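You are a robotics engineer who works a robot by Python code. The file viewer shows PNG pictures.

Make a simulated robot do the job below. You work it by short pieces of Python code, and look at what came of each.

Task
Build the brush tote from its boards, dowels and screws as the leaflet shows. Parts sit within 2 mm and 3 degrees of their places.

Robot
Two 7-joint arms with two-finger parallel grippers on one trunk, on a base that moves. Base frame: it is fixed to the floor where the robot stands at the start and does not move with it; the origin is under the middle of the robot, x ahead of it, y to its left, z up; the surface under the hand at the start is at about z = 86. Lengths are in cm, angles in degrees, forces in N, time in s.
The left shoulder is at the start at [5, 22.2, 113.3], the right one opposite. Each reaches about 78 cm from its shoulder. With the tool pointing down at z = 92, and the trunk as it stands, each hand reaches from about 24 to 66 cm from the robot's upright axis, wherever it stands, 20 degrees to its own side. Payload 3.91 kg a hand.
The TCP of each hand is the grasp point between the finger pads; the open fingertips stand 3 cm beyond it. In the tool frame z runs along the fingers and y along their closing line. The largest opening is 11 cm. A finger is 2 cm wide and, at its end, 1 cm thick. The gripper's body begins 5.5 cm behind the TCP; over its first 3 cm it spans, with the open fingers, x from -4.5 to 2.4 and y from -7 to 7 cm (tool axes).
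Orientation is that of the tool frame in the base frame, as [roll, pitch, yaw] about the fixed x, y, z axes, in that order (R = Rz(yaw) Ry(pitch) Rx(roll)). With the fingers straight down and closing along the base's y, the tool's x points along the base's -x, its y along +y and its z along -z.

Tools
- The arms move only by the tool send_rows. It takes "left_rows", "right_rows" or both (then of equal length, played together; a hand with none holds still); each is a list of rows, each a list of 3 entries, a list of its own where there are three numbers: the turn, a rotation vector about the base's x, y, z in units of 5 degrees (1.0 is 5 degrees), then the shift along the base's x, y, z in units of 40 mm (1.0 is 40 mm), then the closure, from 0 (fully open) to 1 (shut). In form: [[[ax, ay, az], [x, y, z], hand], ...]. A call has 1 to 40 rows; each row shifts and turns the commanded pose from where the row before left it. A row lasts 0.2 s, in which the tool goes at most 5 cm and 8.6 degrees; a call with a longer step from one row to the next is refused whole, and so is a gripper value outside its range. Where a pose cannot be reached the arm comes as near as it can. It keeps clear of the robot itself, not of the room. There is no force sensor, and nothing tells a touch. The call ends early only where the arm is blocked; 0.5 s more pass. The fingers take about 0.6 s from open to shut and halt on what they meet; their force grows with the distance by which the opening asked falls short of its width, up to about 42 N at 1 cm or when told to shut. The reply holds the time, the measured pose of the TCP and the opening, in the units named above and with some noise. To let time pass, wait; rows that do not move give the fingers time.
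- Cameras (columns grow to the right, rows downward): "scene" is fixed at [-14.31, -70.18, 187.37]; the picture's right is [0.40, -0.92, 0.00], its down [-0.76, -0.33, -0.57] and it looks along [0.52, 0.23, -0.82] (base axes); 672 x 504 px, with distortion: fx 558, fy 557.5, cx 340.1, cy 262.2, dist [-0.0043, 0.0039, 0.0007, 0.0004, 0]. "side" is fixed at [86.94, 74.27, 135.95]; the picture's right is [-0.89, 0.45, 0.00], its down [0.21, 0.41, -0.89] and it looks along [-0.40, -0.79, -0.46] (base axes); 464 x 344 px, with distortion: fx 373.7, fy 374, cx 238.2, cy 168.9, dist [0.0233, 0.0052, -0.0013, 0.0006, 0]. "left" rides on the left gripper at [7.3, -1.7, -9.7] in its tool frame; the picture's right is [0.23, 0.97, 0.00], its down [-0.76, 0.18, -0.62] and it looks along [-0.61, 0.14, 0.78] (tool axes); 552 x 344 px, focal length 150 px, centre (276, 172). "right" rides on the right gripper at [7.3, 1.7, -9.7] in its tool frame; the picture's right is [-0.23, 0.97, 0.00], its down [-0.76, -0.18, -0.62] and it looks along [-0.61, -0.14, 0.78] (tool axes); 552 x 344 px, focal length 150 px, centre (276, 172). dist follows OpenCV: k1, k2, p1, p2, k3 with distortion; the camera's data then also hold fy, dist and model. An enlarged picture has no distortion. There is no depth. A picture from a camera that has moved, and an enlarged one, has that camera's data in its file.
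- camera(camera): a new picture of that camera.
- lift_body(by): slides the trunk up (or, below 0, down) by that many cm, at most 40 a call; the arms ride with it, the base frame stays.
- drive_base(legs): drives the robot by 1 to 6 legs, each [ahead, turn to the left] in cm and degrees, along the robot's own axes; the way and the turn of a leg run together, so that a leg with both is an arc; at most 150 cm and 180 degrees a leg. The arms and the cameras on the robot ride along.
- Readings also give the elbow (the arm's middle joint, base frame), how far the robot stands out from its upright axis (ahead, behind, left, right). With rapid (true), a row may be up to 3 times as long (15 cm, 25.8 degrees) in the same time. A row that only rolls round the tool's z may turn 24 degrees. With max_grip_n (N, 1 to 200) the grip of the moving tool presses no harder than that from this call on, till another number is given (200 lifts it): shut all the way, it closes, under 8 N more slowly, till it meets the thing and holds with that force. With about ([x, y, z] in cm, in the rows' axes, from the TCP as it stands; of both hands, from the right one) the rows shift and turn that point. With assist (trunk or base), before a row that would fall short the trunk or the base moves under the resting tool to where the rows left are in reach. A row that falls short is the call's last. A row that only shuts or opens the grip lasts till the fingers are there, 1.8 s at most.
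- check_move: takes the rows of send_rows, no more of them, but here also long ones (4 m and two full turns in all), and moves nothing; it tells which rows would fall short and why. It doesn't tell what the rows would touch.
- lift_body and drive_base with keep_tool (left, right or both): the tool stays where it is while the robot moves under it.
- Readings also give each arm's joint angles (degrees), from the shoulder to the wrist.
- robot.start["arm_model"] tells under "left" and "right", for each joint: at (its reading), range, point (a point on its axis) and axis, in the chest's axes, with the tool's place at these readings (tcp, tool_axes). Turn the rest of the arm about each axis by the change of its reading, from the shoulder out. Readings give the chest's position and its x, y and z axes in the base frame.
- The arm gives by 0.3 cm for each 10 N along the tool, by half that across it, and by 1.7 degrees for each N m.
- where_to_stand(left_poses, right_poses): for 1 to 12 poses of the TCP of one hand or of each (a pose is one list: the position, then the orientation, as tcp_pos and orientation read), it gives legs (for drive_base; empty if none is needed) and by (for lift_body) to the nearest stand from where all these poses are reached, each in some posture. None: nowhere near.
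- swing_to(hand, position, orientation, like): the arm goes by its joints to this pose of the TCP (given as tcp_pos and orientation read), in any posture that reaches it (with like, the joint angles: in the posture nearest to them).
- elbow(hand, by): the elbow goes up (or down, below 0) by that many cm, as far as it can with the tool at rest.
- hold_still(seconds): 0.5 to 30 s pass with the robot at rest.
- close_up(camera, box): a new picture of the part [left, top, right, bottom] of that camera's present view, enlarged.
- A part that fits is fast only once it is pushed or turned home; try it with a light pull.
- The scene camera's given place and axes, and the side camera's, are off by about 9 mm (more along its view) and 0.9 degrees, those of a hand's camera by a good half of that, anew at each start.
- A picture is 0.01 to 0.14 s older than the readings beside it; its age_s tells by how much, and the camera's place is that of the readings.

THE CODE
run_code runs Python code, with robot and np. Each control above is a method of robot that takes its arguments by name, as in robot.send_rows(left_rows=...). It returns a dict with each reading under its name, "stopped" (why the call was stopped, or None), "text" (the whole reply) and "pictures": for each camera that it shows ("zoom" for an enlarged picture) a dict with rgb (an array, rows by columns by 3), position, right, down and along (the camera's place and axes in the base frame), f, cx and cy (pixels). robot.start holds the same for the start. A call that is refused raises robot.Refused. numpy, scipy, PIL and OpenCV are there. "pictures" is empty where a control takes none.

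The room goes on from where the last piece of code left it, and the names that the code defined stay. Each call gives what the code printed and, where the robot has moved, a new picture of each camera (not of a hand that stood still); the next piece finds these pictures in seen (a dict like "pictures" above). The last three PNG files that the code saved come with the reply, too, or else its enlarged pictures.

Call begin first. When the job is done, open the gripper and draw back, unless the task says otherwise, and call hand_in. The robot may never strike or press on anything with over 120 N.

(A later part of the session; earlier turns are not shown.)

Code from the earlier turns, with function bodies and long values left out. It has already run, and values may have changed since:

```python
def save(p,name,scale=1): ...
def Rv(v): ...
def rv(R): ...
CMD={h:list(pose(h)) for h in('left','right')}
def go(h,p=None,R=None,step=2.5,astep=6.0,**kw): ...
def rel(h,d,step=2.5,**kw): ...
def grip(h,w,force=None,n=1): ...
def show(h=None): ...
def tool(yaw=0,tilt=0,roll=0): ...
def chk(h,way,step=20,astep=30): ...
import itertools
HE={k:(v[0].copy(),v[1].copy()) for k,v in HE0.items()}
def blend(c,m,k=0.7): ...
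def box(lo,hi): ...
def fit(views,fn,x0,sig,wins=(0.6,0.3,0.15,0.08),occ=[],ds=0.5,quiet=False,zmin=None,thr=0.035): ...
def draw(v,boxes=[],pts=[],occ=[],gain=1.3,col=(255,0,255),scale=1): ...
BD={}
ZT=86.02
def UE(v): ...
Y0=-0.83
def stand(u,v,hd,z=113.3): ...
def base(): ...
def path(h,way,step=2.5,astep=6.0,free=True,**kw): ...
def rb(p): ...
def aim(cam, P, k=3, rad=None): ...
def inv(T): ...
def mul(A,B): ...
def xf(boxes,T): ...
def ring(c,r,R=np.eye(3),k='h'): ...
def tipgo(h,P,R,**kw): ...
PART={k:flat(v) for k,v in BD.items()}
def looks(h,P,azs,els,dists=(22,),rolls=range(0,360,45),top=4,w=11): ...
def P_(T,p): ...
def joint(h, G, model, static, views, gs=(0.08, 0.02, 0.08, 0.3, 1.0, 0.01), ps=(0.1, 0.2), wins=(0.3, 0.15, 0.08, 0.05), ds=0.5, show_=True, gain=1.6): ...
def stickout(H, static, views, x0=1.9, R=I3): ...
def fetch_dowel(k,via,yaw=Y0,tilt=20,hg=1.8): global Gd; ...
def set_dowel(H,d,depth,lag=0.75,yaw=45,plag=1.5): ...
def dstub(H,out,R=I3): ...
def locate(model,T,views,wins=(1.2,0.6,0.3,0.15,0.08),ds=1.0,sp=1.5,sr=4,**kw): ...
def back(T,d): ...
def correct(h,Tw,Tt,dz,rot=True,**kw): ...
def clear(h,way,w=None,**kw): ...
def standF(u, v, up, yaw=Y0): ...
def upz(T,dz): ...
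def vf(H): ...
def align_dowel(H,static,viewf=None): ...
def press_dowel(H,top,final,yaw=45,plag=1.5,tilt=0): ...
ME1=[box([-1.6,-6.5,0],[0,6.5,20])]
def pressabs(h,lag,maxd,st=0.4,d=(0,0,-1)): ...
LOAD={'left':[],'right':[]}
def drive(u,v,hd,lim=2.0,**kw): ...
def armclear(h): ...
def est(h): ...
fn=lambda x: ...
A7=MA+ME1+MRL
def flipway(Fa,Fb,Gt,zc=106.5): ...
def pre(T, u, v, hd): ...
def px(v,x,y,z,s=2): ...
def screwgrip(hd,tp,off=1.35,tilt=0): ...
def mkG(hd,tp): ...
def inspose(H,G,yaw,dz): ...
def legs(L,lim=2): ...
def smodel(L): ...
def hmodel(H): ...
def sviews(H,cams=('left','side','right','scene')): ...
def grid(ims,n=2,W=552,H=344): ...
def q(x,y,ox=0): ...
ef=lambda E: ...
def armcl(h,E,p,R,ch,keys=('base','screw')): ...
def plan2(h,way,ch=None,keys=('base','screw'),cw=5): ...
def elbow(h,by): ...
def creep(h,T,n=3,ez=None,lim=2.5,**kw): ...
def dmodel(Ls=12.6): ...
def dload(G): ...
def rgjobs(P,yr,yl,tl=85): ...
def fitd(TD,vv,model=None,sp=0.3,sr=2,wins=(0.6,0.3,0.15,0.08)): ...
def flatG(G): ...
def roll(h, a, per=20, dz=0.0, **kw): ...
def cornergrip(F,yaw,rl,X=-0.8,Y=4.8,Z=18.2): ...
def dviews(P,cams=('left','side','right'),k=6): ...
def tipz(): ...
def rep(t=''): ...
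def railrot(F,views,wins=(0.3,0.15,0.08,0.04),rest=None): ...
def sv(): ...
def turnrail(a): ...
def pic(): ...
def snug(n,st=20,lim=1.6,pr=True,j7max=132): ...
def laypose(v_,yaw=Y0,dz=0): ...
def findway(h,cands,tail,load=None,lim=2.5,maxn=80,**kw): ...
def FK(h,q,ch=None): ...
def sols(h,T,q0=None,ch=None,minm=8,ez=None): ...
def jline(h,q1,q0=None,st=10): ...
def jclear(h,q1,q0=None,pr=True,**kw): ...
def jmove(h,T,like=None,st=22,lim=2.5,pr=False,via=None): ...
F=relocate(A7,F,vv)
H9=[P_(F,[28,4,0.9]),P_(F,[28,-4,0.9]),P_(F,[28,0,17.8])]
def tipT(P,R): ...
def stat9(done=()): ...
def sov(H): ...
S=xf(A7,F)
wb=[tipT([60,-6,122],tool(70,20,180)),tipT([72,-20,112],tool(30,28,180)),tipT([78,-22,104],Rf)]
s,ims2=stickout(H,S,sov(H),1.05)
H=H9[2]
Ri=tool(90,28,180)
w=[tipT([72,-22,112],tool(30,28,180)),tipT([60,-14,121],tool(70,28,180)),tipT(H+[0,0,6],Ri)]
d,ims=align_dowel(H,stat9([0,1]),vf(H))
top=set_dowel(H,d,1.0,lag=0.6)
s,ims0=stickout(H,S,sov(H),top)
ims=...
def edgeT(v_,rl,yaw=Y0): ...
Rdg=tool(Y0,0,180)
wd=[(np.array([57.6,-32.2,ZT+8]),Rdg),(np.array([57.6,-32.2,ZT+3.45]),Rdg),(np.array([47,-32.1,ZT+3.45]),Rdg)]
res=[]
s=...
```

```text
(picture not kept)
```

```python
ME2=[box([28,-6.5,0],[29.6,6.5,20])];A10=A7+ME2
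print('drag here',plan2('right',wd))
res=[]
for s in itertools.product((-22,-15,-8),(-20,-12,-4,4),(-15,0,15),(116,121.7)):
    a_=plan2('right',wd,stand(*s))
    Te=edgeT(-32,-90);Tpl=(P_(F,[28.8,4.85,10]),Te[1])
    b_=plan2('right',[back(Te,6),Te,upz(Te,8),(np.array([42,-26,119.]),Te[1]),upz(Tpl,3),Tpl],stand(*s));res.append((b_[0],s,a_[0],b_[1]))
res.sort(key=lambda x:-x[0])
for r in res[:8]: print(r)
res=[]
for s in itertools.product((-8,0,7.3),(-12,-4,4),(-30,-15,0),(121.7,)):
    b_=plan2('right',[upz(Tpl,3),Tpl,back(Tpl,7)],stand(*s))
    a_=min(plan2('left',[tipT(P_(F,[29.6,0,z_])+[0,0,dz],tool(s[2],0,180)) for dz in(4,-2)],stand(*s))[0] for z_ in(0.9,17.8));res.append((min(a_,b_[0]),s,a_,b_[0],b_[1]))
res.sort(key=lambda x:-x[0])
for r in res[:8]: print(r)
```

```text
drag here (2.7, array([ 112.,  113., -125.,  124., -105.,   83.,   68.]), array([ 45., -58., 117.]))
(33.8, (-22, 4, 0, 116), -99, array([  -8.,   25.,    3.,   97., -114.,   -1.,   48.]))
(33.5, (-22, 4, 0, 121.7), -99, array([  -1.,   42.,  -25.,   84., -102.,  -27.,   55.]))
(29.6, (-22, 4, 15, 121.7), -99, array([-13.,  66., -39.,  91., -78., -58.,  59.]))
(29.6, (-15, 4, -15, 116), -99, array([ -3.,  26., -13.,  99., -93.,  -1.,  28.]))
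(29.5, (-15, 4, -15, 121.7), -99, array([  10.,   41.,  -44.,   87., -101.,  -28.,   53.]))
(29.1, (-22, -4, 0, 116), -99, array([ -7.,  21.,  -8., 102., -65., -13.,  -5.]))
(29.0, (-22, -4, 0, 121.7), -99, array([  1.,  35., -31.,  89., -89., -31.,  34.]))
(28.1, (-22, 4, 15, 116), -99, array([-20.,  77., -33., 104., -69., -60.,  55.]))
(17.1, (-8, 4, -30, 121.7), 17.1, 19.4, array([ 84.,  -4., -89.,  96.,  -5., -70.,  -2.]))
(15.7, (-8, -4, -15, 121.7), 15.7, 20.2, array([ 84.,  -2., -89.,  99.,  -6., -87.,  -2.]))
(15.5, (0, 4, -30, 121.7), 17.2, 15.5, array([ 83.,   1., -90., 115.,  -6., -85.,  -3.]))
(10.0, (0, -4, -15, 121.7), 16.9, 10.0, array([ 64.,  -4., -78., 115., -23., -97., -23.]))
(8.3, (0, -4, -30, 121.7), 18.5, 8.3, array([ 83., -15., -91., 105.,  -6., -90.,  -2.]))
(6.6, (0, 4, -15, 121.7), 16.4, 6.6, array([ 47.,   5., -62., 126., -26., -86., -39.]))
(6.6, (7.3, -4, -30, 121.7), 19.6, 6.6, array([ 62., -16., -85., 119., 157., 100., 156.]))
(5.4, (-8, -12, -15, 121.7), 16.9, 5.4, array([ 84., -18., -90.,  84.,  -6., -87.,  -2.]))
at 1624 s; pictures: none, as the robot has not moved
```

```python
PART['base']=xf(A7,F)+[box(H_-[0.4,0.4,0],H_+[0.4,0.4,1.05]) for H_ in H9]
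for s in [(-9,0,-15),(-7,-2,-12),(-10,-2,-10)]:
    print(s,plan2('right',wd,stand(*s,121.7))[0],plan2('right',[back(Te,6),Te,upz(Te,8),(np.array([42,-26,119.]),Te[1]),upz(Tpl,3),Tpl],stand(*s,121.7))[0],[plan2('left',[tipT(P_(F,[29.6,0,z_])+[0,0,dz],tool(s[2],0,180)) for dz in(4,-2)],stand(*s,121.7))[0] for z_ in(0.9,17.8)])
go('right',[52,-6,125],tool(60,5,180))
drive(-8,-2,-14);show('left');show('right')
Tl=(rb([36,28,118]),tool(base()[2],5,180));q1,m=sols('left',Tl,[125,60,-95,105,-65,105,20]);print(q1,m,jclear('left',q1))
```

```text
(-9, 0, -15) -99 23.8 [18.9, -99]
(-7, -2, -12) -99 16.3 [19.4, 9.0]
(-10, -2, -10) -99 21.1 [16.4, -99]
base [ -7.8  -2.3 -14.1] ([[0.0, 73.0], [27.0, 0.0], [0.0, -139.0]], np.float64(4.6), 'base')
left [ 30.97 -15.98 101.25] err [0. 0. 0.] [0. 0. 0.] w 4.46 q [  90   32 -121  123  -18  -40  -74]
right [ 26.34 -36.18 124.97] err [0. 0. 0.] [0. 0. 0.] w 0.0 q [ 132   51 -104   98  -64  102   40]
[ 138.706   64.963 -115.894  117.274  -67.98    94.929   48.964] 20.070593806330635 2.9
at 1636 s; pictures: scene, right, left, side
```

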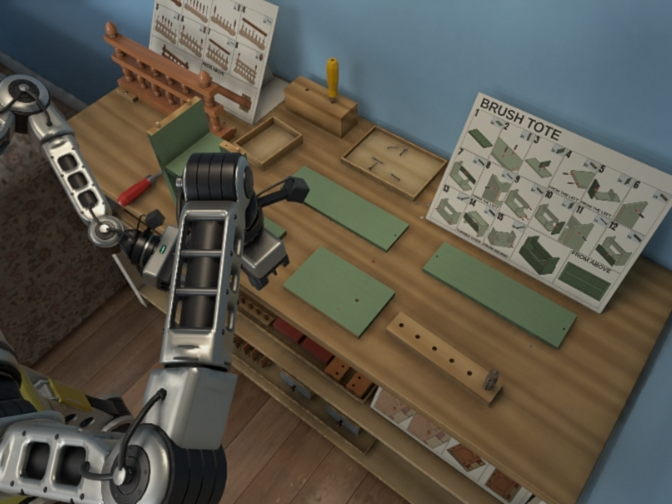

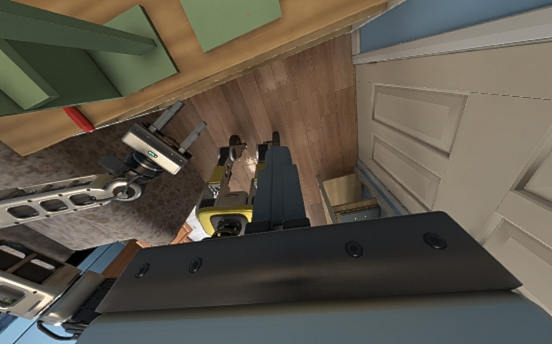

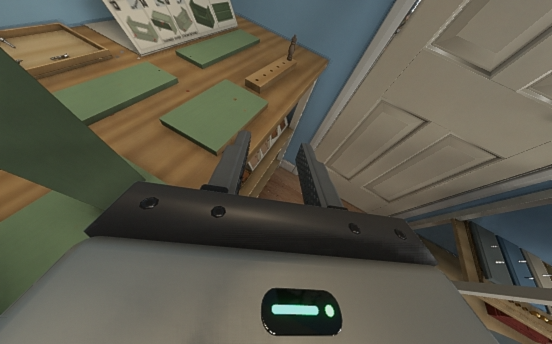

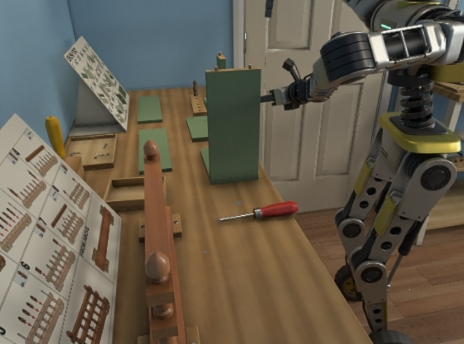

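```python
go('left',rb([36,10,112]),Rv([0,0,0])@CMD['left'][1]) if 'every row' in chk('left',[(rb([36,10,112]),CMD['left'][1])],10,20) else None
Tl=(rb([33,30,124]),tool(base()[2],5,180));jmove('left',Tl,like=[135,60,-110,110,-65,100,45])
legs([[0,42]])
grip('right',9);w=[(np.array([50,-30,108.]),tool(10,0,180)),wd[0]];print(clear('right',[CMD['right']]+w),chk('right',w+wd[1:],10,20))
path('right',w);show('right')
TB=(np.array([49.269,-32.076,ZT]),Rv([0,0,-0.875]));MEB=[box([-6.5,-10,0],[6.5,10,1.6])]
vv=[aim('right',TB[0]+[2,0,0],1.3),aim('scene',TB[0],4),aim('side',TB[0],5)]
TB=locate(MEB,TB,vv,wins=(0.5,0.25,0.1));print(TB[0],rv(TB[1]));save(grid([draw(v,xf(MEB,TB)) for v in vv],3),'a.png')
```

```text
to [ 149.   67. -115.  115.  -61.  105.   47.] margin 10 clear 4.5
left [ 31.61  18.75 123.97] err [ 0.03  0.02 -0.02] [-0.1  0.1  0.1] w 4.46 q [ 154   66 -121  115  -60  103   46]
(np.float64(8.663415736251238), 'base')
base [-8.2 -2.4 27.6]
2.4560538347800116 every row is in reach
right [ 57.48 -31.93  94.01] err [-0.07  0.16 -0.01] [-0.1  0.1  0.1] w 9.01 q [  97   67 -122   58  -73   70   16]
 fit [ 0.022 -0.011 -0.07 ] n 120 med 0.015 sd [0.01 0.01 0.08]
[ 49.291 -32.087  86.02 ] [ 0.     0.    -0.945]
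at 1656 s; pictures: scene, right, left, side, t.png, a.png
```

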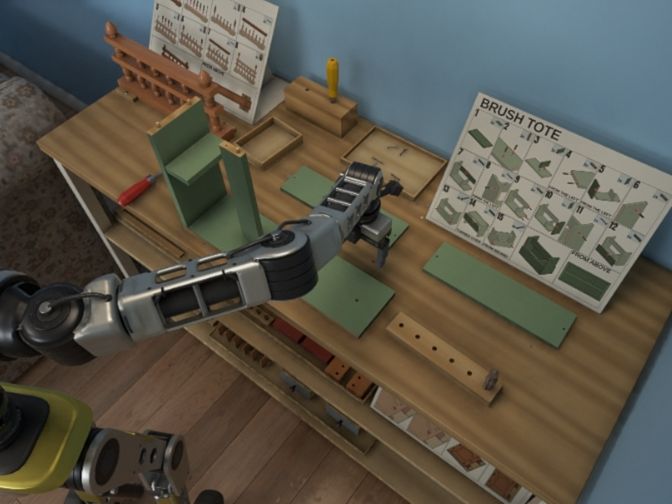

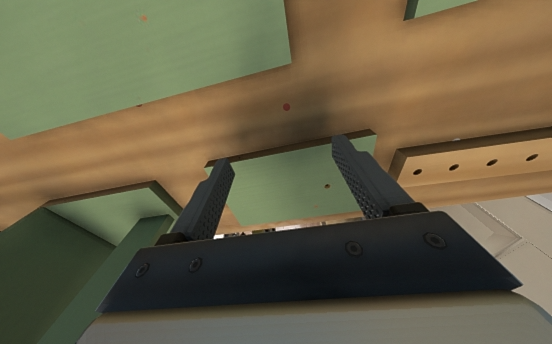

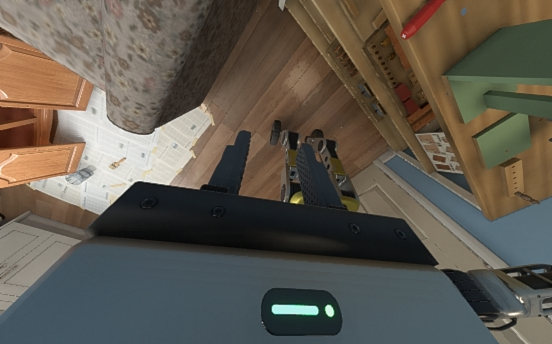

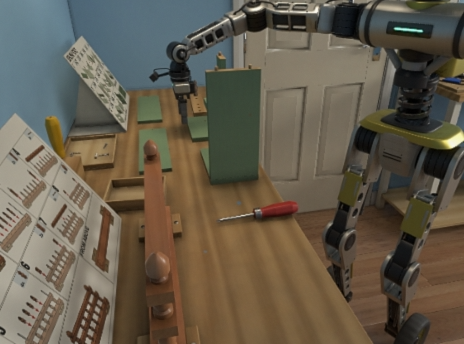

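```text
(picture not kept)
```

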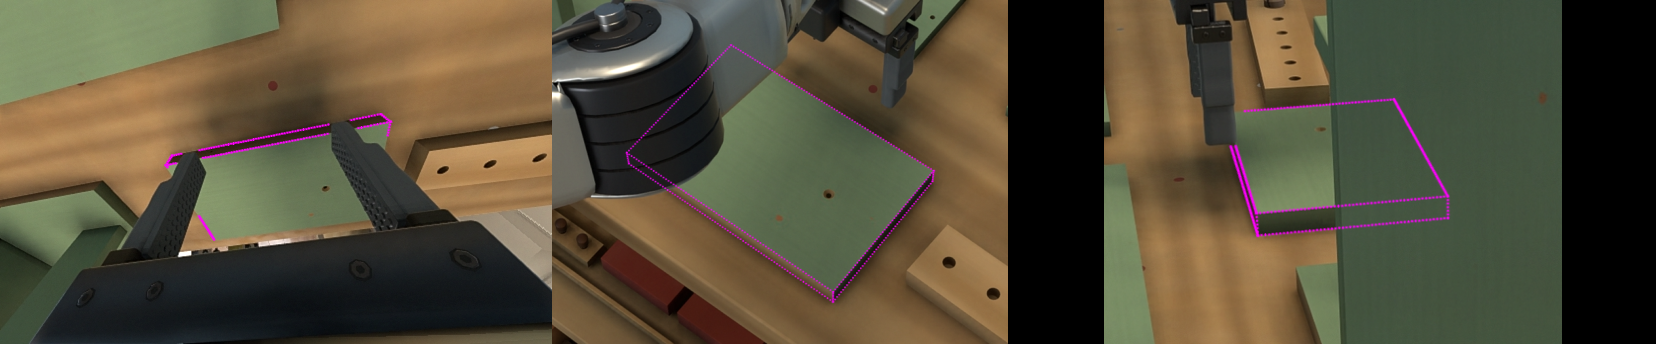

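```python
go('right',*wd[1],step=1);go('right',[56.4,-32.2,ZT+3.45],step=0.5,free=False)
go('right',[47.5,-32.07,ZT+3.45],step=0.9,free=False);show('right')
rel('right',[1,0,0],step=0.5);rel('right',[0,0,9])
TB=(np.array([40,-31.95,ZT]),TB[1])
vv=[aim('right',TB[0]+[2,0,0],1.3),aim('scene',TB[0],4),aim('side',TB[0],5)]
TB=locate(MEB,TB,vv,wins=(0.8,0.4,0.2,0.1));print(TB[0],rv(TB[1]));save(grid([draw(v,xf(MEB,TB)) for v in vv],3),'a.png');PART['endB']=xf(MEB,TB)
go('right',[42,-30,108],tool(10,0,180))
drive(-8.2,-2.4,-14) if False else legs([[0,-14-base()[2]]])
Te=edgeT(TB[0][1],-90);pl=plan2('right',[back(Te,8),Te,upz(Te,8),(np.array([42,-26,119.]),Te[1]),upz(Tpl,3),Tpl]);print(pl)
q1,m=sols('right',upz(back(Te,9),2),pl[1]);print(q1,m,jclear('right',q1));show('right');show('left')
```

```text
right [ 47.34 -31.95  89.43] err [-0.16  0.12 -0.04] [ 0.1 -0.1 -0.2] w 9.01 q [  96   85 -122   89  -89   64   33]
 fit [-0.149  0.094 -0.002] n 94 med 0.022 sd [0.01 0.02 0.11]
[ 39.851 -31.856  86.02 ] [ 0.     0.    -0.946]
(np.float64(14.206416951217417), 'base')
base [ -8.2  -2.4 -14. ]
(20.3, array([ -20.,   29.,  -21.,  104., -119.,  -20.,   49.]), array([-19., -37.,  96.]))
near right {'endB': -0.8}
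[ -23.062   29.541  -18.644  109.992 -113.798  -17.941   43.388] 34.0079410172911 -0.8
right [ 11.08 -56.28 108.01] err [0. 0. 0.] [0. 0. 0.] w 9.01 q [110  97 -98 109 -88 102  30]
left [ 31.45  18.95 123.86] err [0. 0. 0.] [0. 0. 0.] w 4.46 q [ 154   66 -120  114  -60  104   46]
at 1666 s; pictures: scene, right, left, side, t.png, a.png
```

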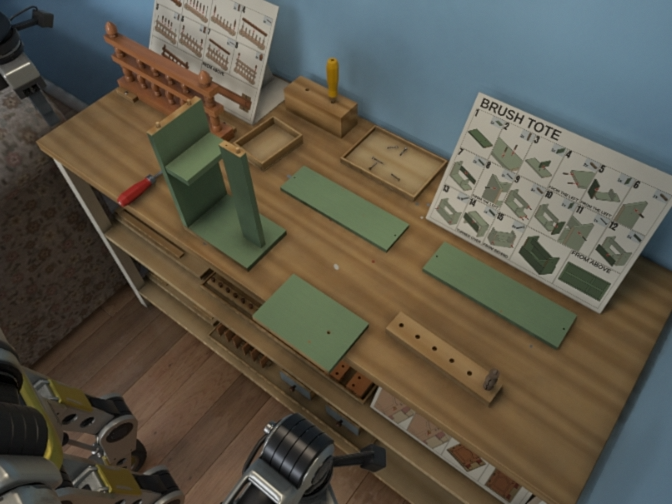

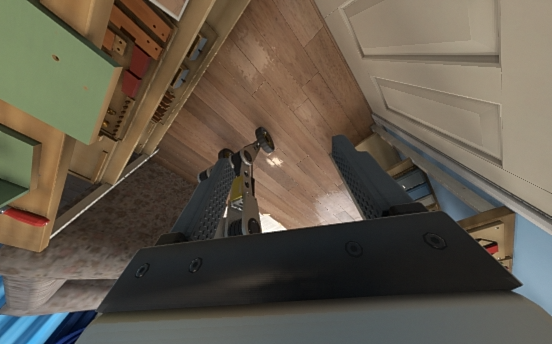

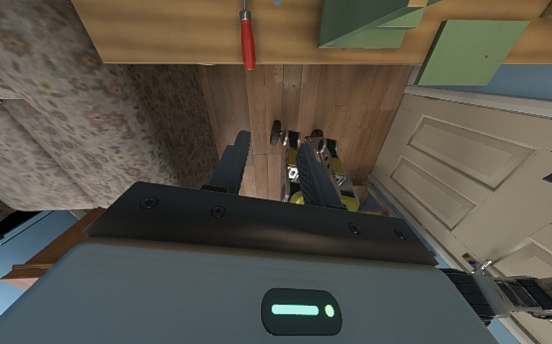

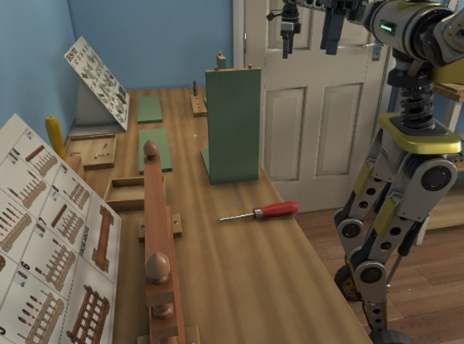

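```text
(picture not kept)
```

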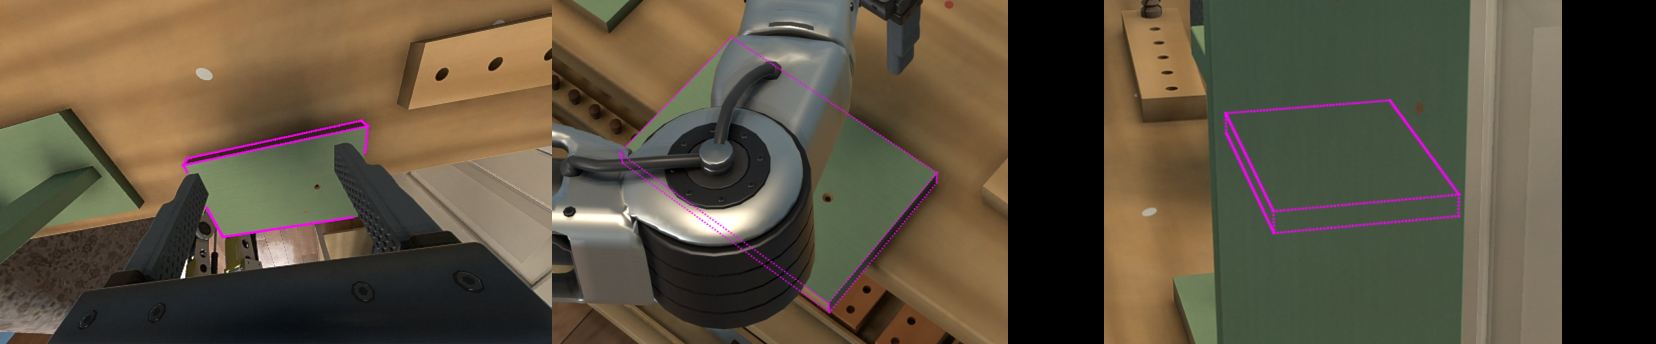

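```python
grip('right',4.5)
for P in([22,-44,92],[22,-46,96],[20,-40,88],[26,-46,100]):
    T1=(np.array(P,float),Rv([0,0,-12])@Te[1]);q1,m=sols('right',T1,pl[1]);c_=jclear('right',q1);print(P,q1.round(),m,c_)
    if c_>3 and m>12: break
jmove('right',T1,like=q1)
w=[back(Te,10),back(Te,6.5)];print(clear('right',[CMD['right']]+w),chk('right',w+[Te,upz(Te,8),(np.array([42,-26,119.]),Te[1]),upz(Tpl,3),Tpl],10,20))
```

```text
[22, -44, 92] [ -34.   33.    2.  114. -109.  -16.   48.] 29.847640145441062 3.8
to [ -34.   33.    2.  114. -109.  -16.   48.] margin 30 clear 3.8
right [ 21.99 -43.92  92.09] err [-0.01  0.05  0.05] [ 0.1 -0.  -0.1] w 4.55 q [ -34   33    1  114 -108  -17   47]
2.3795192658334234 every row is in reach
at 1685 s; pictures: scene, right, side
```

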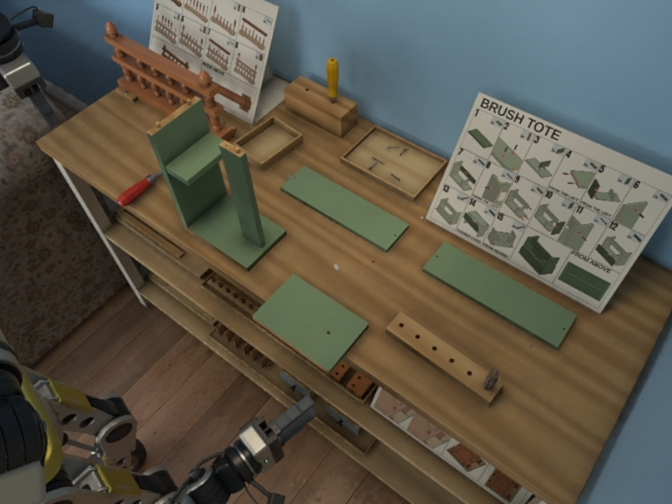

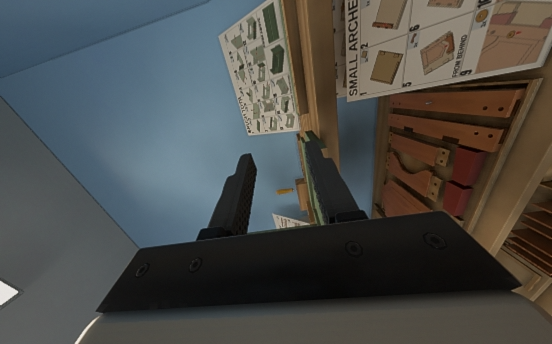

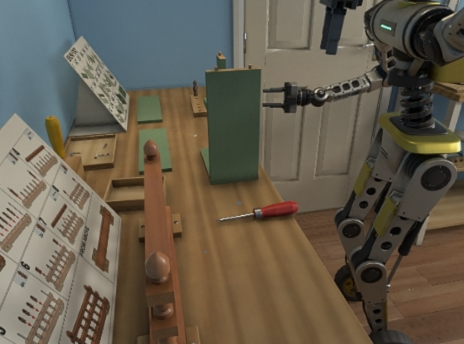

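```python
path('right',w,step=2);show('right')
v=aim('right',TB[0]+[-5,0,0.8],1.3);xo=fit([v],lambda x:xf(MEB,(TB[0]+x,TB[1])),np.zeros(3),[0.15,0.15,0.2],wins=(0.4,0.2,0.1,0.05),ds=0.5)
go('right',Te[0]+xo*[0,0,1],Te[1],step=1,free=False);show('right')
v2=aim('right',TB[0]+[-4,0,0.8],2)
save(grid([draw(v,xf(MEB,(TB[0]+xo,TB[1])),gain=1.6),draw(v2,xf(MEB,(TB[0]+xo,TB[1])),gain=1.6)]),'a.png',1.2)
# board pose written as a tote frame
FB=(None,Rv([0,0,rv(TB[1])[2]-Y0])@standF(0,0,-1)[1]);FB=(TB[0]+xo-FB[1]@np.array([28,0,10]),FB[1])
GB=mul(inv(est('right')),FB)
print(grip('right',0,force=200,n=2));show('right')
rel('right',[0,0,3],step=0.7,free=False);show('right');del PART['endB'];LOAD['right']=xf(ME2,GB)
```

```text
right [ 28.61 -31.73  86.67] err [ 0.09  0.02 -0.11] [ 0.1 -0.  -0.3] w 4.55 q [ -17   27  -22  102 -119  -19   49]
 fit [ 0.042  0.024 -0.065] n 76 med 0.057 sd [0.08 0.08 0.02]
right [ 35.07 -31.87  86.8 ] err [ 0.09 -0.01  0.05] [ 0.3 -0.1  0. ] w 4.55 q [  -5   23  -24   93 -117  -15   48]
1.57
right [ 35.03 -31.82  86.9 ] err [0.05 0.03 0.15] [ 0.2 -0.1  0. ] w 1.57 q [  -5   23  -24   93 -117  -15   47]
right [ 34.89 -31.76  89.75] err [-0.09  0.09 -0.  ] [0.2 0.1 0. ] w 1.57 q [  -8   16  -14  100 -115   -4   38]
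at 1692 s; pictures: scene, right, side, t.png, a.png
```

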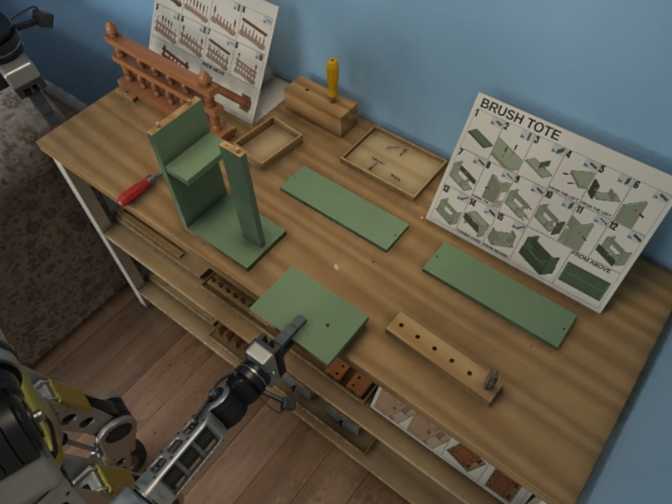

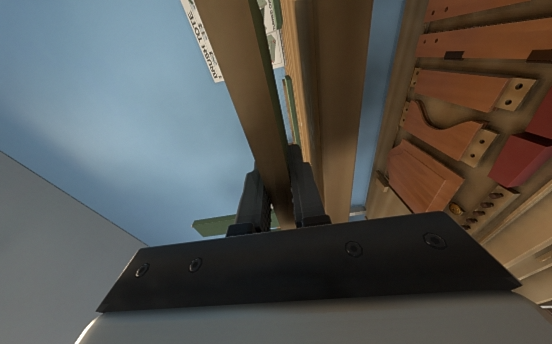

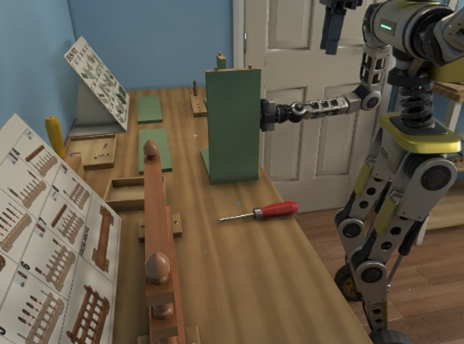

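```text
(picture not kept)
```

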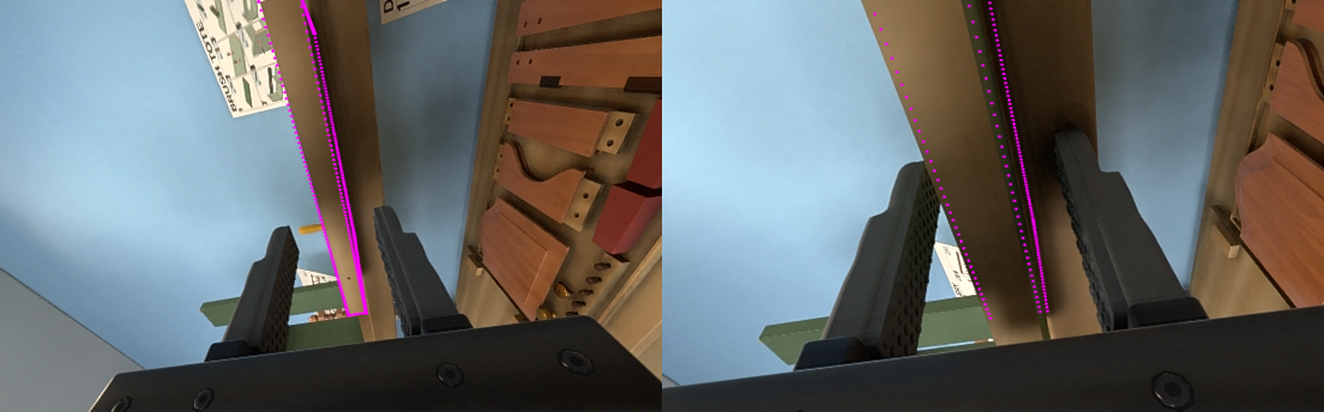

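```python
def planeG(G,X,ax=0):
    # put the board's mid-plane on the tool's y=0
    n=G[1][:,ax];t=np.array([0,np.sign(n[1]),0.]);R=Rv(np.degrees(np.cross(n,t)))@G[1];c=np.zeros(3);c[ax]=X
    p=G[0]+G[1]@c;q=np.zeros(3);q[:]=inv(G)[0];q[ax]=X;P0=P_(G,q);P0[1]=0;return P0-R@q,R
GB=planeG(GB,28.8);print(inv(GB)[0])
Tpl=mul(F,inv(GB))
w=[upz(CMD['right'],6),(np.array([42,-28,119.5]),Te[1]),upz(Tpl,3.5)];print(clear('right',[CMD['right']]+w,load=LOAD['right']))
path('right',w,step=2,free=False);show('right');PART['endB']=xf(ME2,mul(est('right'),GB))
c=looks('left',P_(F,[28.5,0,0.9]),[80,100,120],[0,8,16],dists=(20,24),top=6,w=4.5)
```

```text
[28.8    4.85  10.111]
1.9812876943607463
right [ 43.61  -3.14 119.96] err [0.1  0.03 0.04] [ 0.1  0.1 -0.1] w 1.57 q [ 53  -6 -62 102 -27 -77 -34]
((80, 16, 24, 45), 34.4, np.float64(8.1), array([ 114.,   66., -105.,   69.,  -20.,   81.,   57.]))
((80, 16, 24, 90), 42.4, np.float64(8.6), array([ 108.,   76., -103.,   80.,  -15.,   73.,    6.]))
((80, 8, 24, 45), 34.5, np.float64(8.7), array([ 113.,   67., -113.,   68.,   -9.,   80.,   49.]))
((80, 0, 24, 45), 34.0, np.float64(9.3), array([ 102.,   69., -105.,   66.,   -3.,   81.,   44.]))
((100, 16, 24, 90), 33.9, np.float64(6.8), array([104.,  93., -95., 110., -32.,  44.,  28.]))
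((80, 0, 20, 45), 41.5, np.float64(5.4), array([ 94.,  69., -92.,  74.,  -8.,  73.,  49.]))
at 1700 s; pictures: scene, right, side
```

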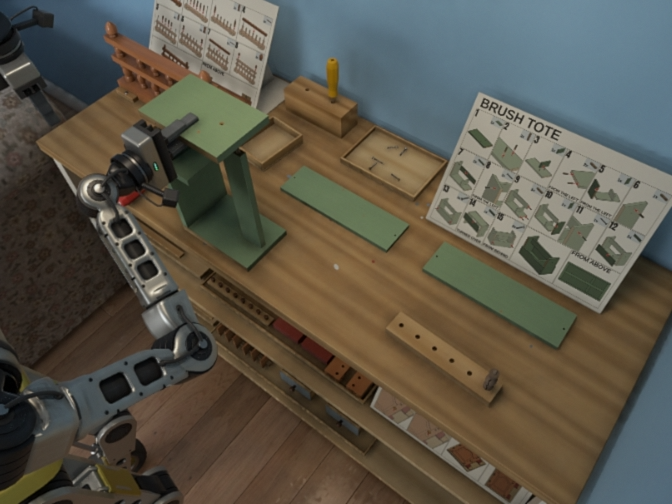

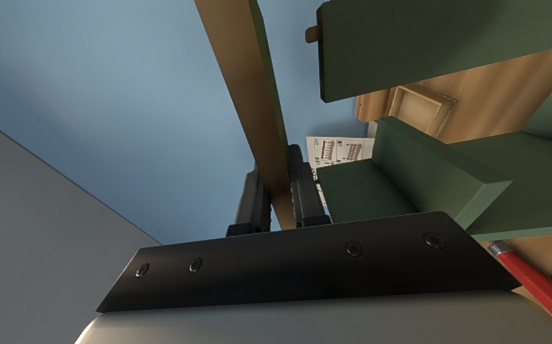

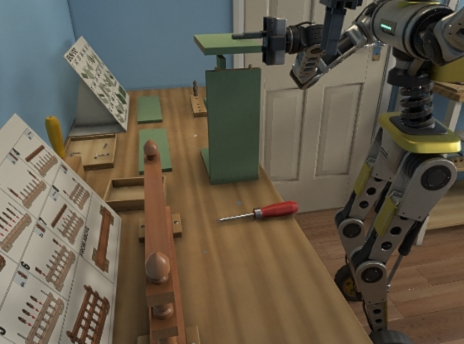

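```python
c=looks('left',P_(F,[29,0,3]),[105,120,135],[-14,-6],dists=(21,25),top=6,w=4.5)
for o in c[:12]:
    q1,m=sols('left',o[5],o[4]);c_=jclear('left',q1,pr=False)
    if c_>2.6: break
print(o[1],c_);jmove('left',o[5],like=q1)
HB=[ring([28,y,z],0.4,Rv([0,-90,0])) for y,z in((4,0.9),(-4,0.9),(0,17.8))]+[ring([29.6,0,14.8],0.4,Rv([0,90,0]),k='e')]
MEH=ME2+HB
def st10(): return xf(A7,F)+[b for H_ in H9 for b in dstub(H_,1.0)]
def v10(): return [aim('left',P_(F,[28.5,0,7]),2.2),aim('left',P_(F,[28.5,0,0.9]),3),aim('right',P_(F,[28,0,15]),1.5),aim('side',P_(F,[28,0,6]),5),aim('scene',P_(F,[27,0,10]),5)]
vv=v10();Tw,GB,ims=joint('right',GB,MEH,st10(),vv,gs=(0.03,0.15,0.15,0.4,0.4,0.4),wins=(0.4,0.2,0.1,0.05))
def off10(Tw): print('holes-dowels',[(P_(Tw,[28,y,z])-P_(F,[28,y,z])).round(2).tolist() for y,z in((4,0.9),(-4,0.9),(0,17.8))])
off10(Tw);save(grid(ims,3),'a.png',1.15)
```

```text
((105, -14, 21, 315), 49.1, np.float64(5.1), array([ 80.,  69., -90.,  74.,  10.,  66., 120.]))
((120, -14, 25, 0), 29.8, np.float64(6.5), array([ 88.,  97., -98., 114.,  16.,  30.,  68.]))
((105, -6, 25, 315), 43.7, np.float64(8.6), array([ 89.,  74., -97.,  74.,   2.,  69., 128.]))
((105, -14, 25, 315), 44.0, np.float64(8.8), array([ 64.,  71., -70.,  72.,   2.,  71., 124.]))
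((105, -6, 25, 45), 34.6, np.float64(6.7), array([ 51.,  95., -56., 109.,   5.,  38.,  39.]))
((120, -6, 25, 0), 29.0, np.float64(6.1), array([ 93.,  97., -93., 115., -13.,  29., 102.]))
(120, -14, 25, 0) 2.7
to [ 88.  97. -98. 114.  16.  30.  68.] margin 30 clear 2.7
left [ 42.47  17.65 117.81] err [0.01 0.04 0.06] [ 0.1  0.2 -0.1] w 4.46 q [ 114   98 -121  114    6   30   77]
 joint n 989 med 0.008 hand [ 0.05 -0.04  0.07 -0.1   0.35 -0.3 ] grasp [ 0.03 -0.08  0.09  0.33 -0.12  0.08]
holes-dowels [[0.11, -0.09, 3.63], [0.11, -0.13, 3.61], [0.04, -0.11, 3.61]]
at 1711 s; pictures: scene, left, side, t.png, a.png
```

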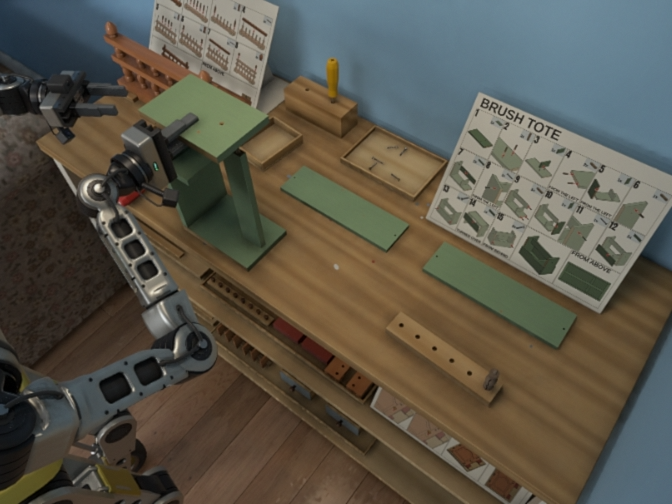

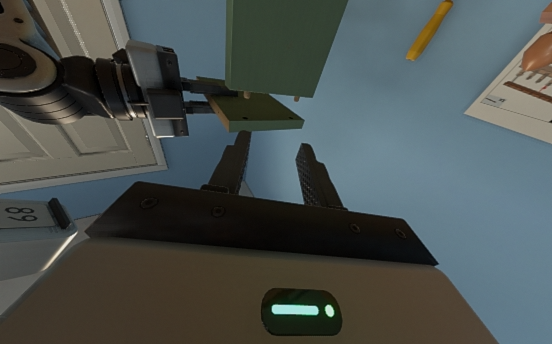

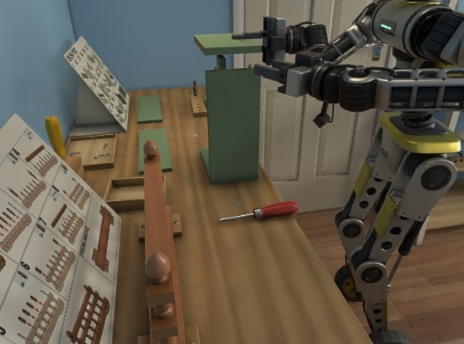

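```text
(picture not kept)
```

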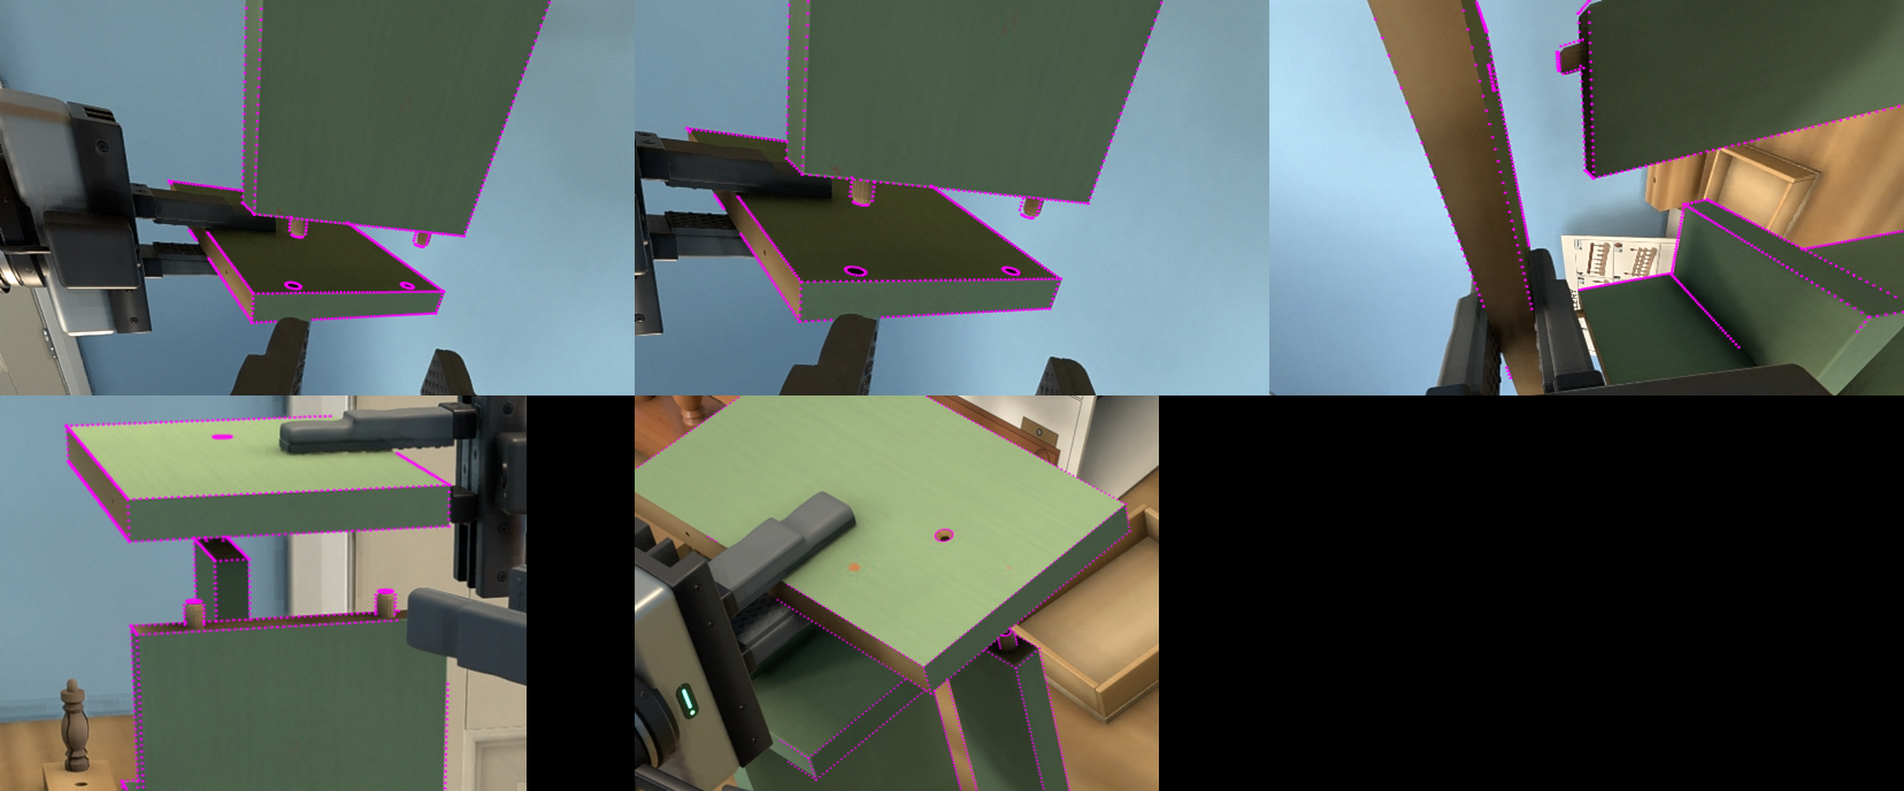

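```python
correct('right',Tw,F,1.3,step=0.8)
for it in range(3):
    vv=v10();Tw,GB,ims=joint('right',GB,MEH,st10(),vv,gs=(0.02,0.05,0.05,0.15,0.15,0.15),wins=(0.25,0.12,0.05));off10(Tw)
    e=max(np.linalg.norm((P_(Tw,[28,y,z])-P_(F,[28,y,z]))[:2]) for y,z in((4,0.9),(-4,0.9),(0,17.8)))
    if e<0.06 or it==2: break
    Tt=blend(Tw,upz(F,1.25)) if it else upz(F,1.25)
    correct('right',Tw,Tt,0,step=0.3)
save(grid(ims[1:4],3),'a.png',1.15)
```

```text
joint n 903 med 0.011 hand [ 0.04  0.03  0.09 -0.08  0.38 -0.37] grasp [ 0.01 -0.01 -0.01  0.01 -0.03  0.01]
holes-dowels [[0.02, -0.04, 1.3], [0.02, -0.08, 1.29], [-0.04, -0.06, 1.27]]
 joint n 922 med 0.010 hand [ 0.01 -0.08 -0.03 -0.05  0.3  -0.29] grasp [ 0.   -0.01 -0.01 -0.02 -0.08  0.  ]
holes-dowels [[-0.07, 0.03, 1.14], [-0.07, 0.08, 1.16], [0.03, 0.06, 1.17]]
 joint n 946 med 0.010 hand [ 0.02 -0.05 -0.03 -0.04  0.32 -0.26] grasp [ 0.01  0.   -0.    0.01 -0.01 -0.01]
holes-dowels [[-0.04, 0.03, 1.16], [-0.04, 0.08, 1.17], [0.06, 0.05, 1.18]]
at 1712 s; pictures: scene, right, side, t.png, a.png
```

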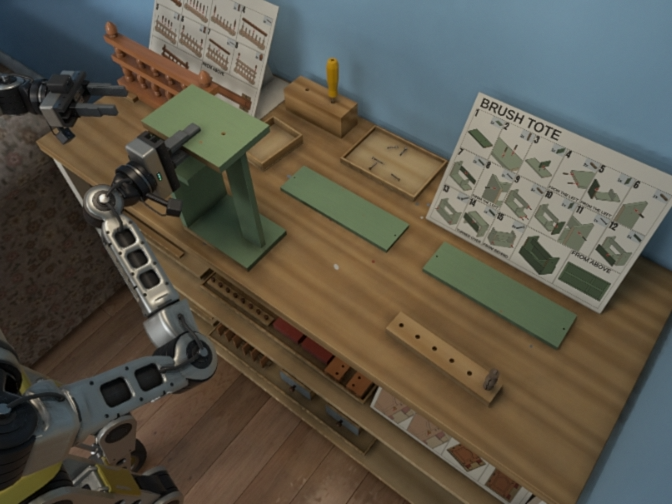

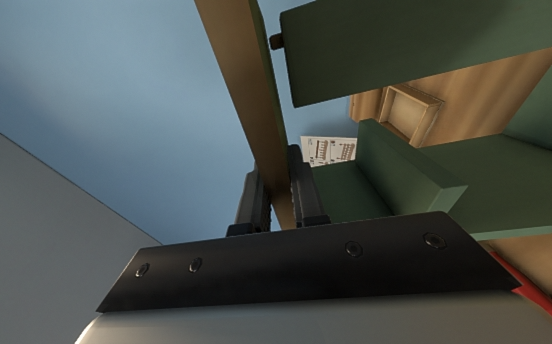

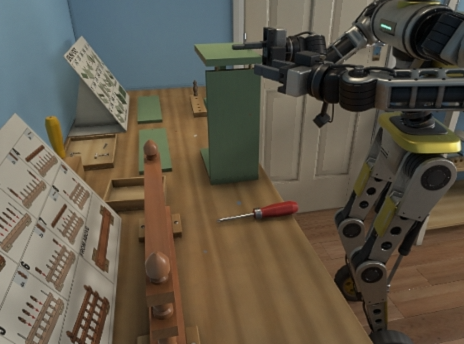

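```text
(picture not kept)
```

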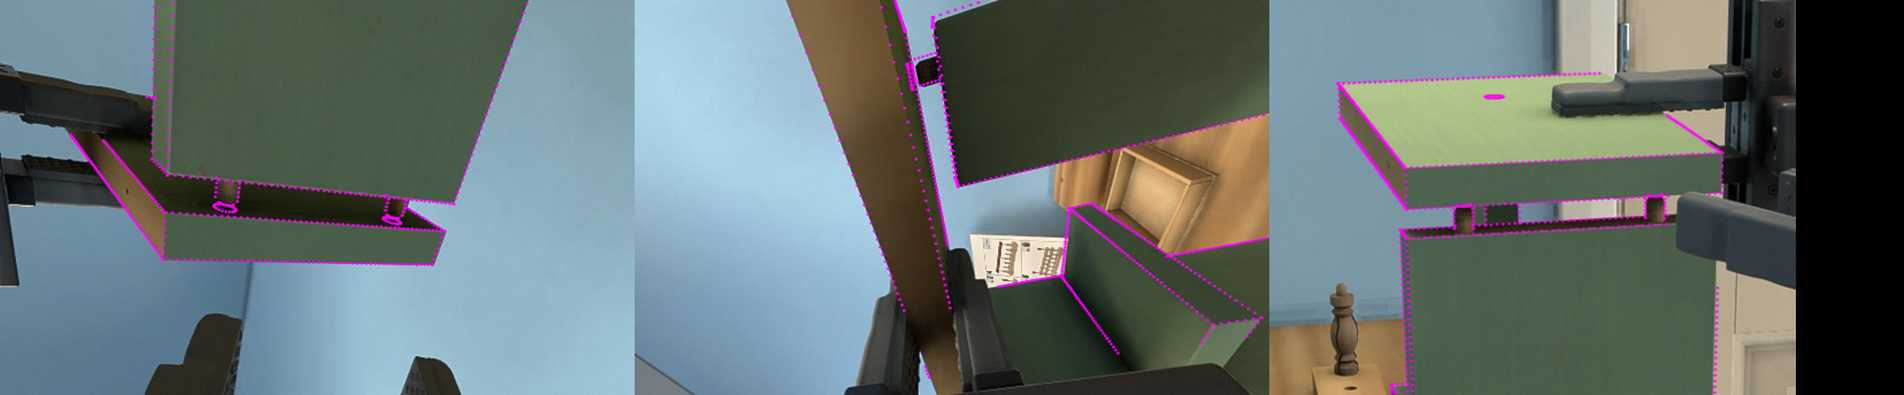

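```python
rel('right',[0,-0.04,0],free=False)
log=pressabs('right',0.32,1.0,st=0.15);show('right')
vv=v10();Tw,GB_,ims=joint('right',GB,MEH,st10(),vv,gs=(0.05,0.05,0.05,0.5,0.5,0.3),wins=(0.25,0.12,0.05));off10(Tw)
save(grid([draw(vv[1],gain=1.8),draw(vv[2],gain=1.8),draw(vv[3],gain=1.5)],3),'a.png',1.15)
```

```text
(adv,lag) 0.09,0.03 0.28,-0.01 0.39,0.03 0.47,0.10 0.52,0.20 0.52,0.35
right [ 43.42  -3.06 117.07] err [-0.04  0.04  0.35] [ 0.1 -0.2  0.1] w 1.57 q [ 50  -4 -64 102 -31 -74 -31]
 joint n 792 med 0.011 hand [ 0.15 -0.03 -0.08 -0.12  0.25 -0.36] grasp [ 0.03  0.03  0.    0.    0.05 -0.07]
holes-dowels [[-0.02, -0.03, 0.59], [-0.02, -0.01, 0.66], [0.01, -0.02, 0.63]]
at 1716 s; pictures: scene, right, side, t.png, a.png
```

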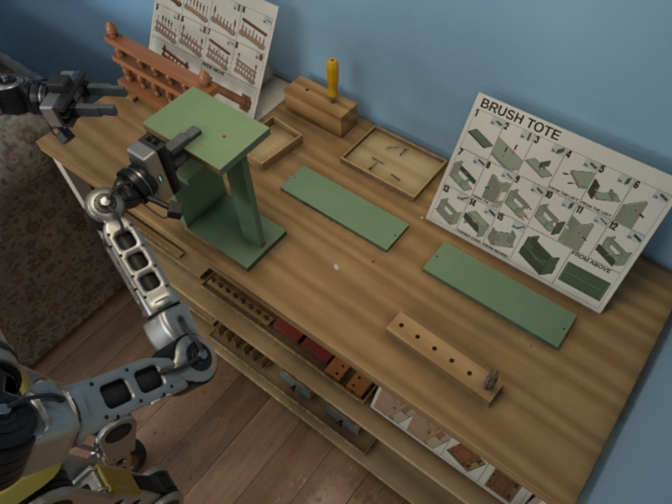

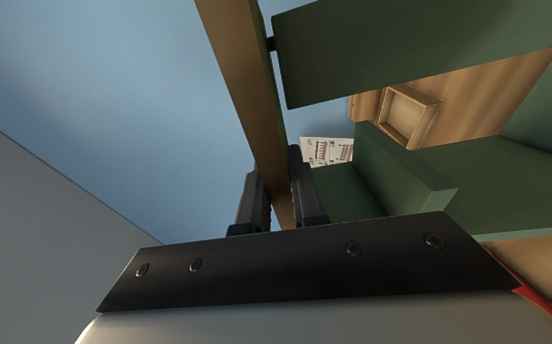

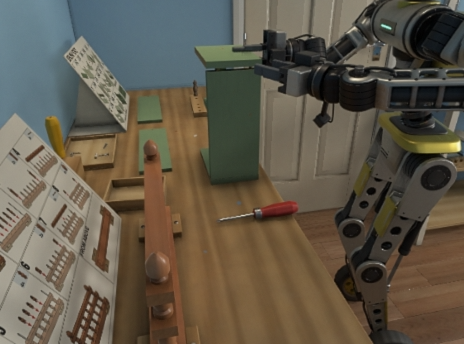

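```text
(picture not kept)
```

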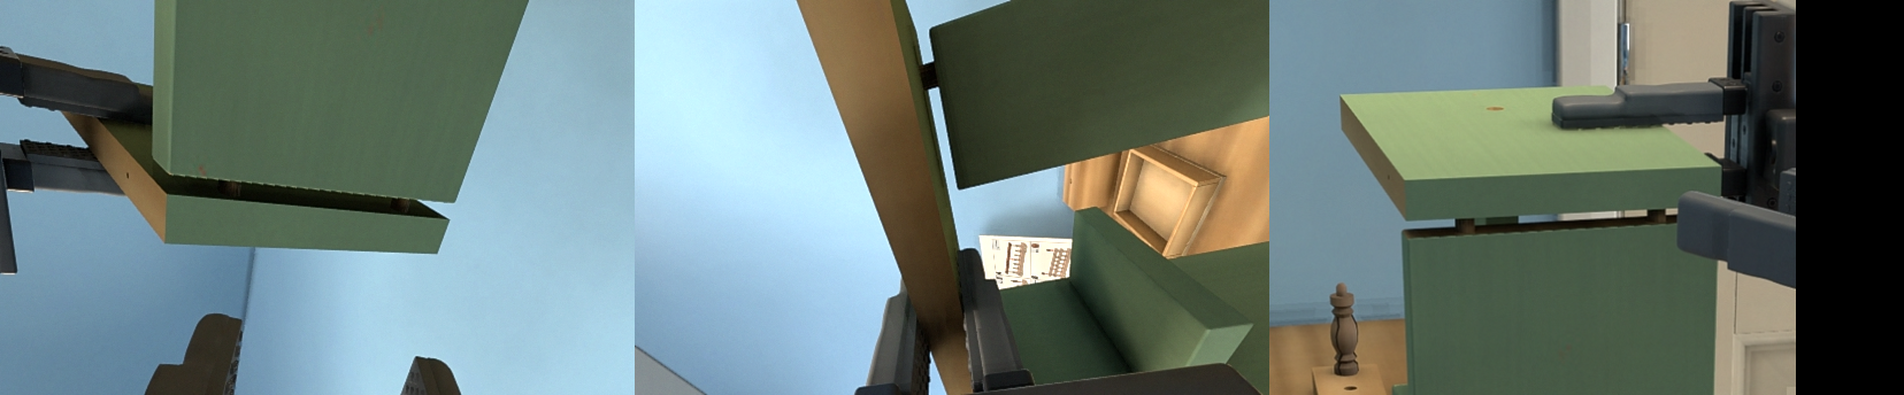

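```python
rel('right',[0,0,0.3],step=0.3,free=False);grip('right',3.6);LOAD['right']=[]
go('right',*back(CMD['right'],6.5),step=1.5)
PART['endB']=xf(ME2,upz(F,0.6))
PP=[P_(F,[29.6,y,z]) for y,z in((4,1.8),(-4,1.8),(0,17))]
for hd_ in(-14,-22,-30):
    print(hd_,[plan2('left',[tipT(P+[0,0,dz],tool(-30,0,180)) for dz in(4,-2)],stand(*base()[:2],hd_,121.7))[0] for P in PP])
go('left',*upz(back(CMD['left'],3),6));grip('left',0)
Tl=tipT([42,16,123],tool(-30,0,180));q1,m=sols('left',Tl,[140,50,-110,90,-55,100,30]);print(q1,m,jclear('left',q1))
```

```text
-14 [20.8, 15.3, 11.9]
-22 [19.2, 17.2, 17.0]
-30 [16.6, 13.8, 18.4]
[ 142.509   45.822 -124.154   83.716  -56.954  100.903   13.959] 14.097489808608998 2.9
at 1720 s; pictures: scene, right, left, side
```

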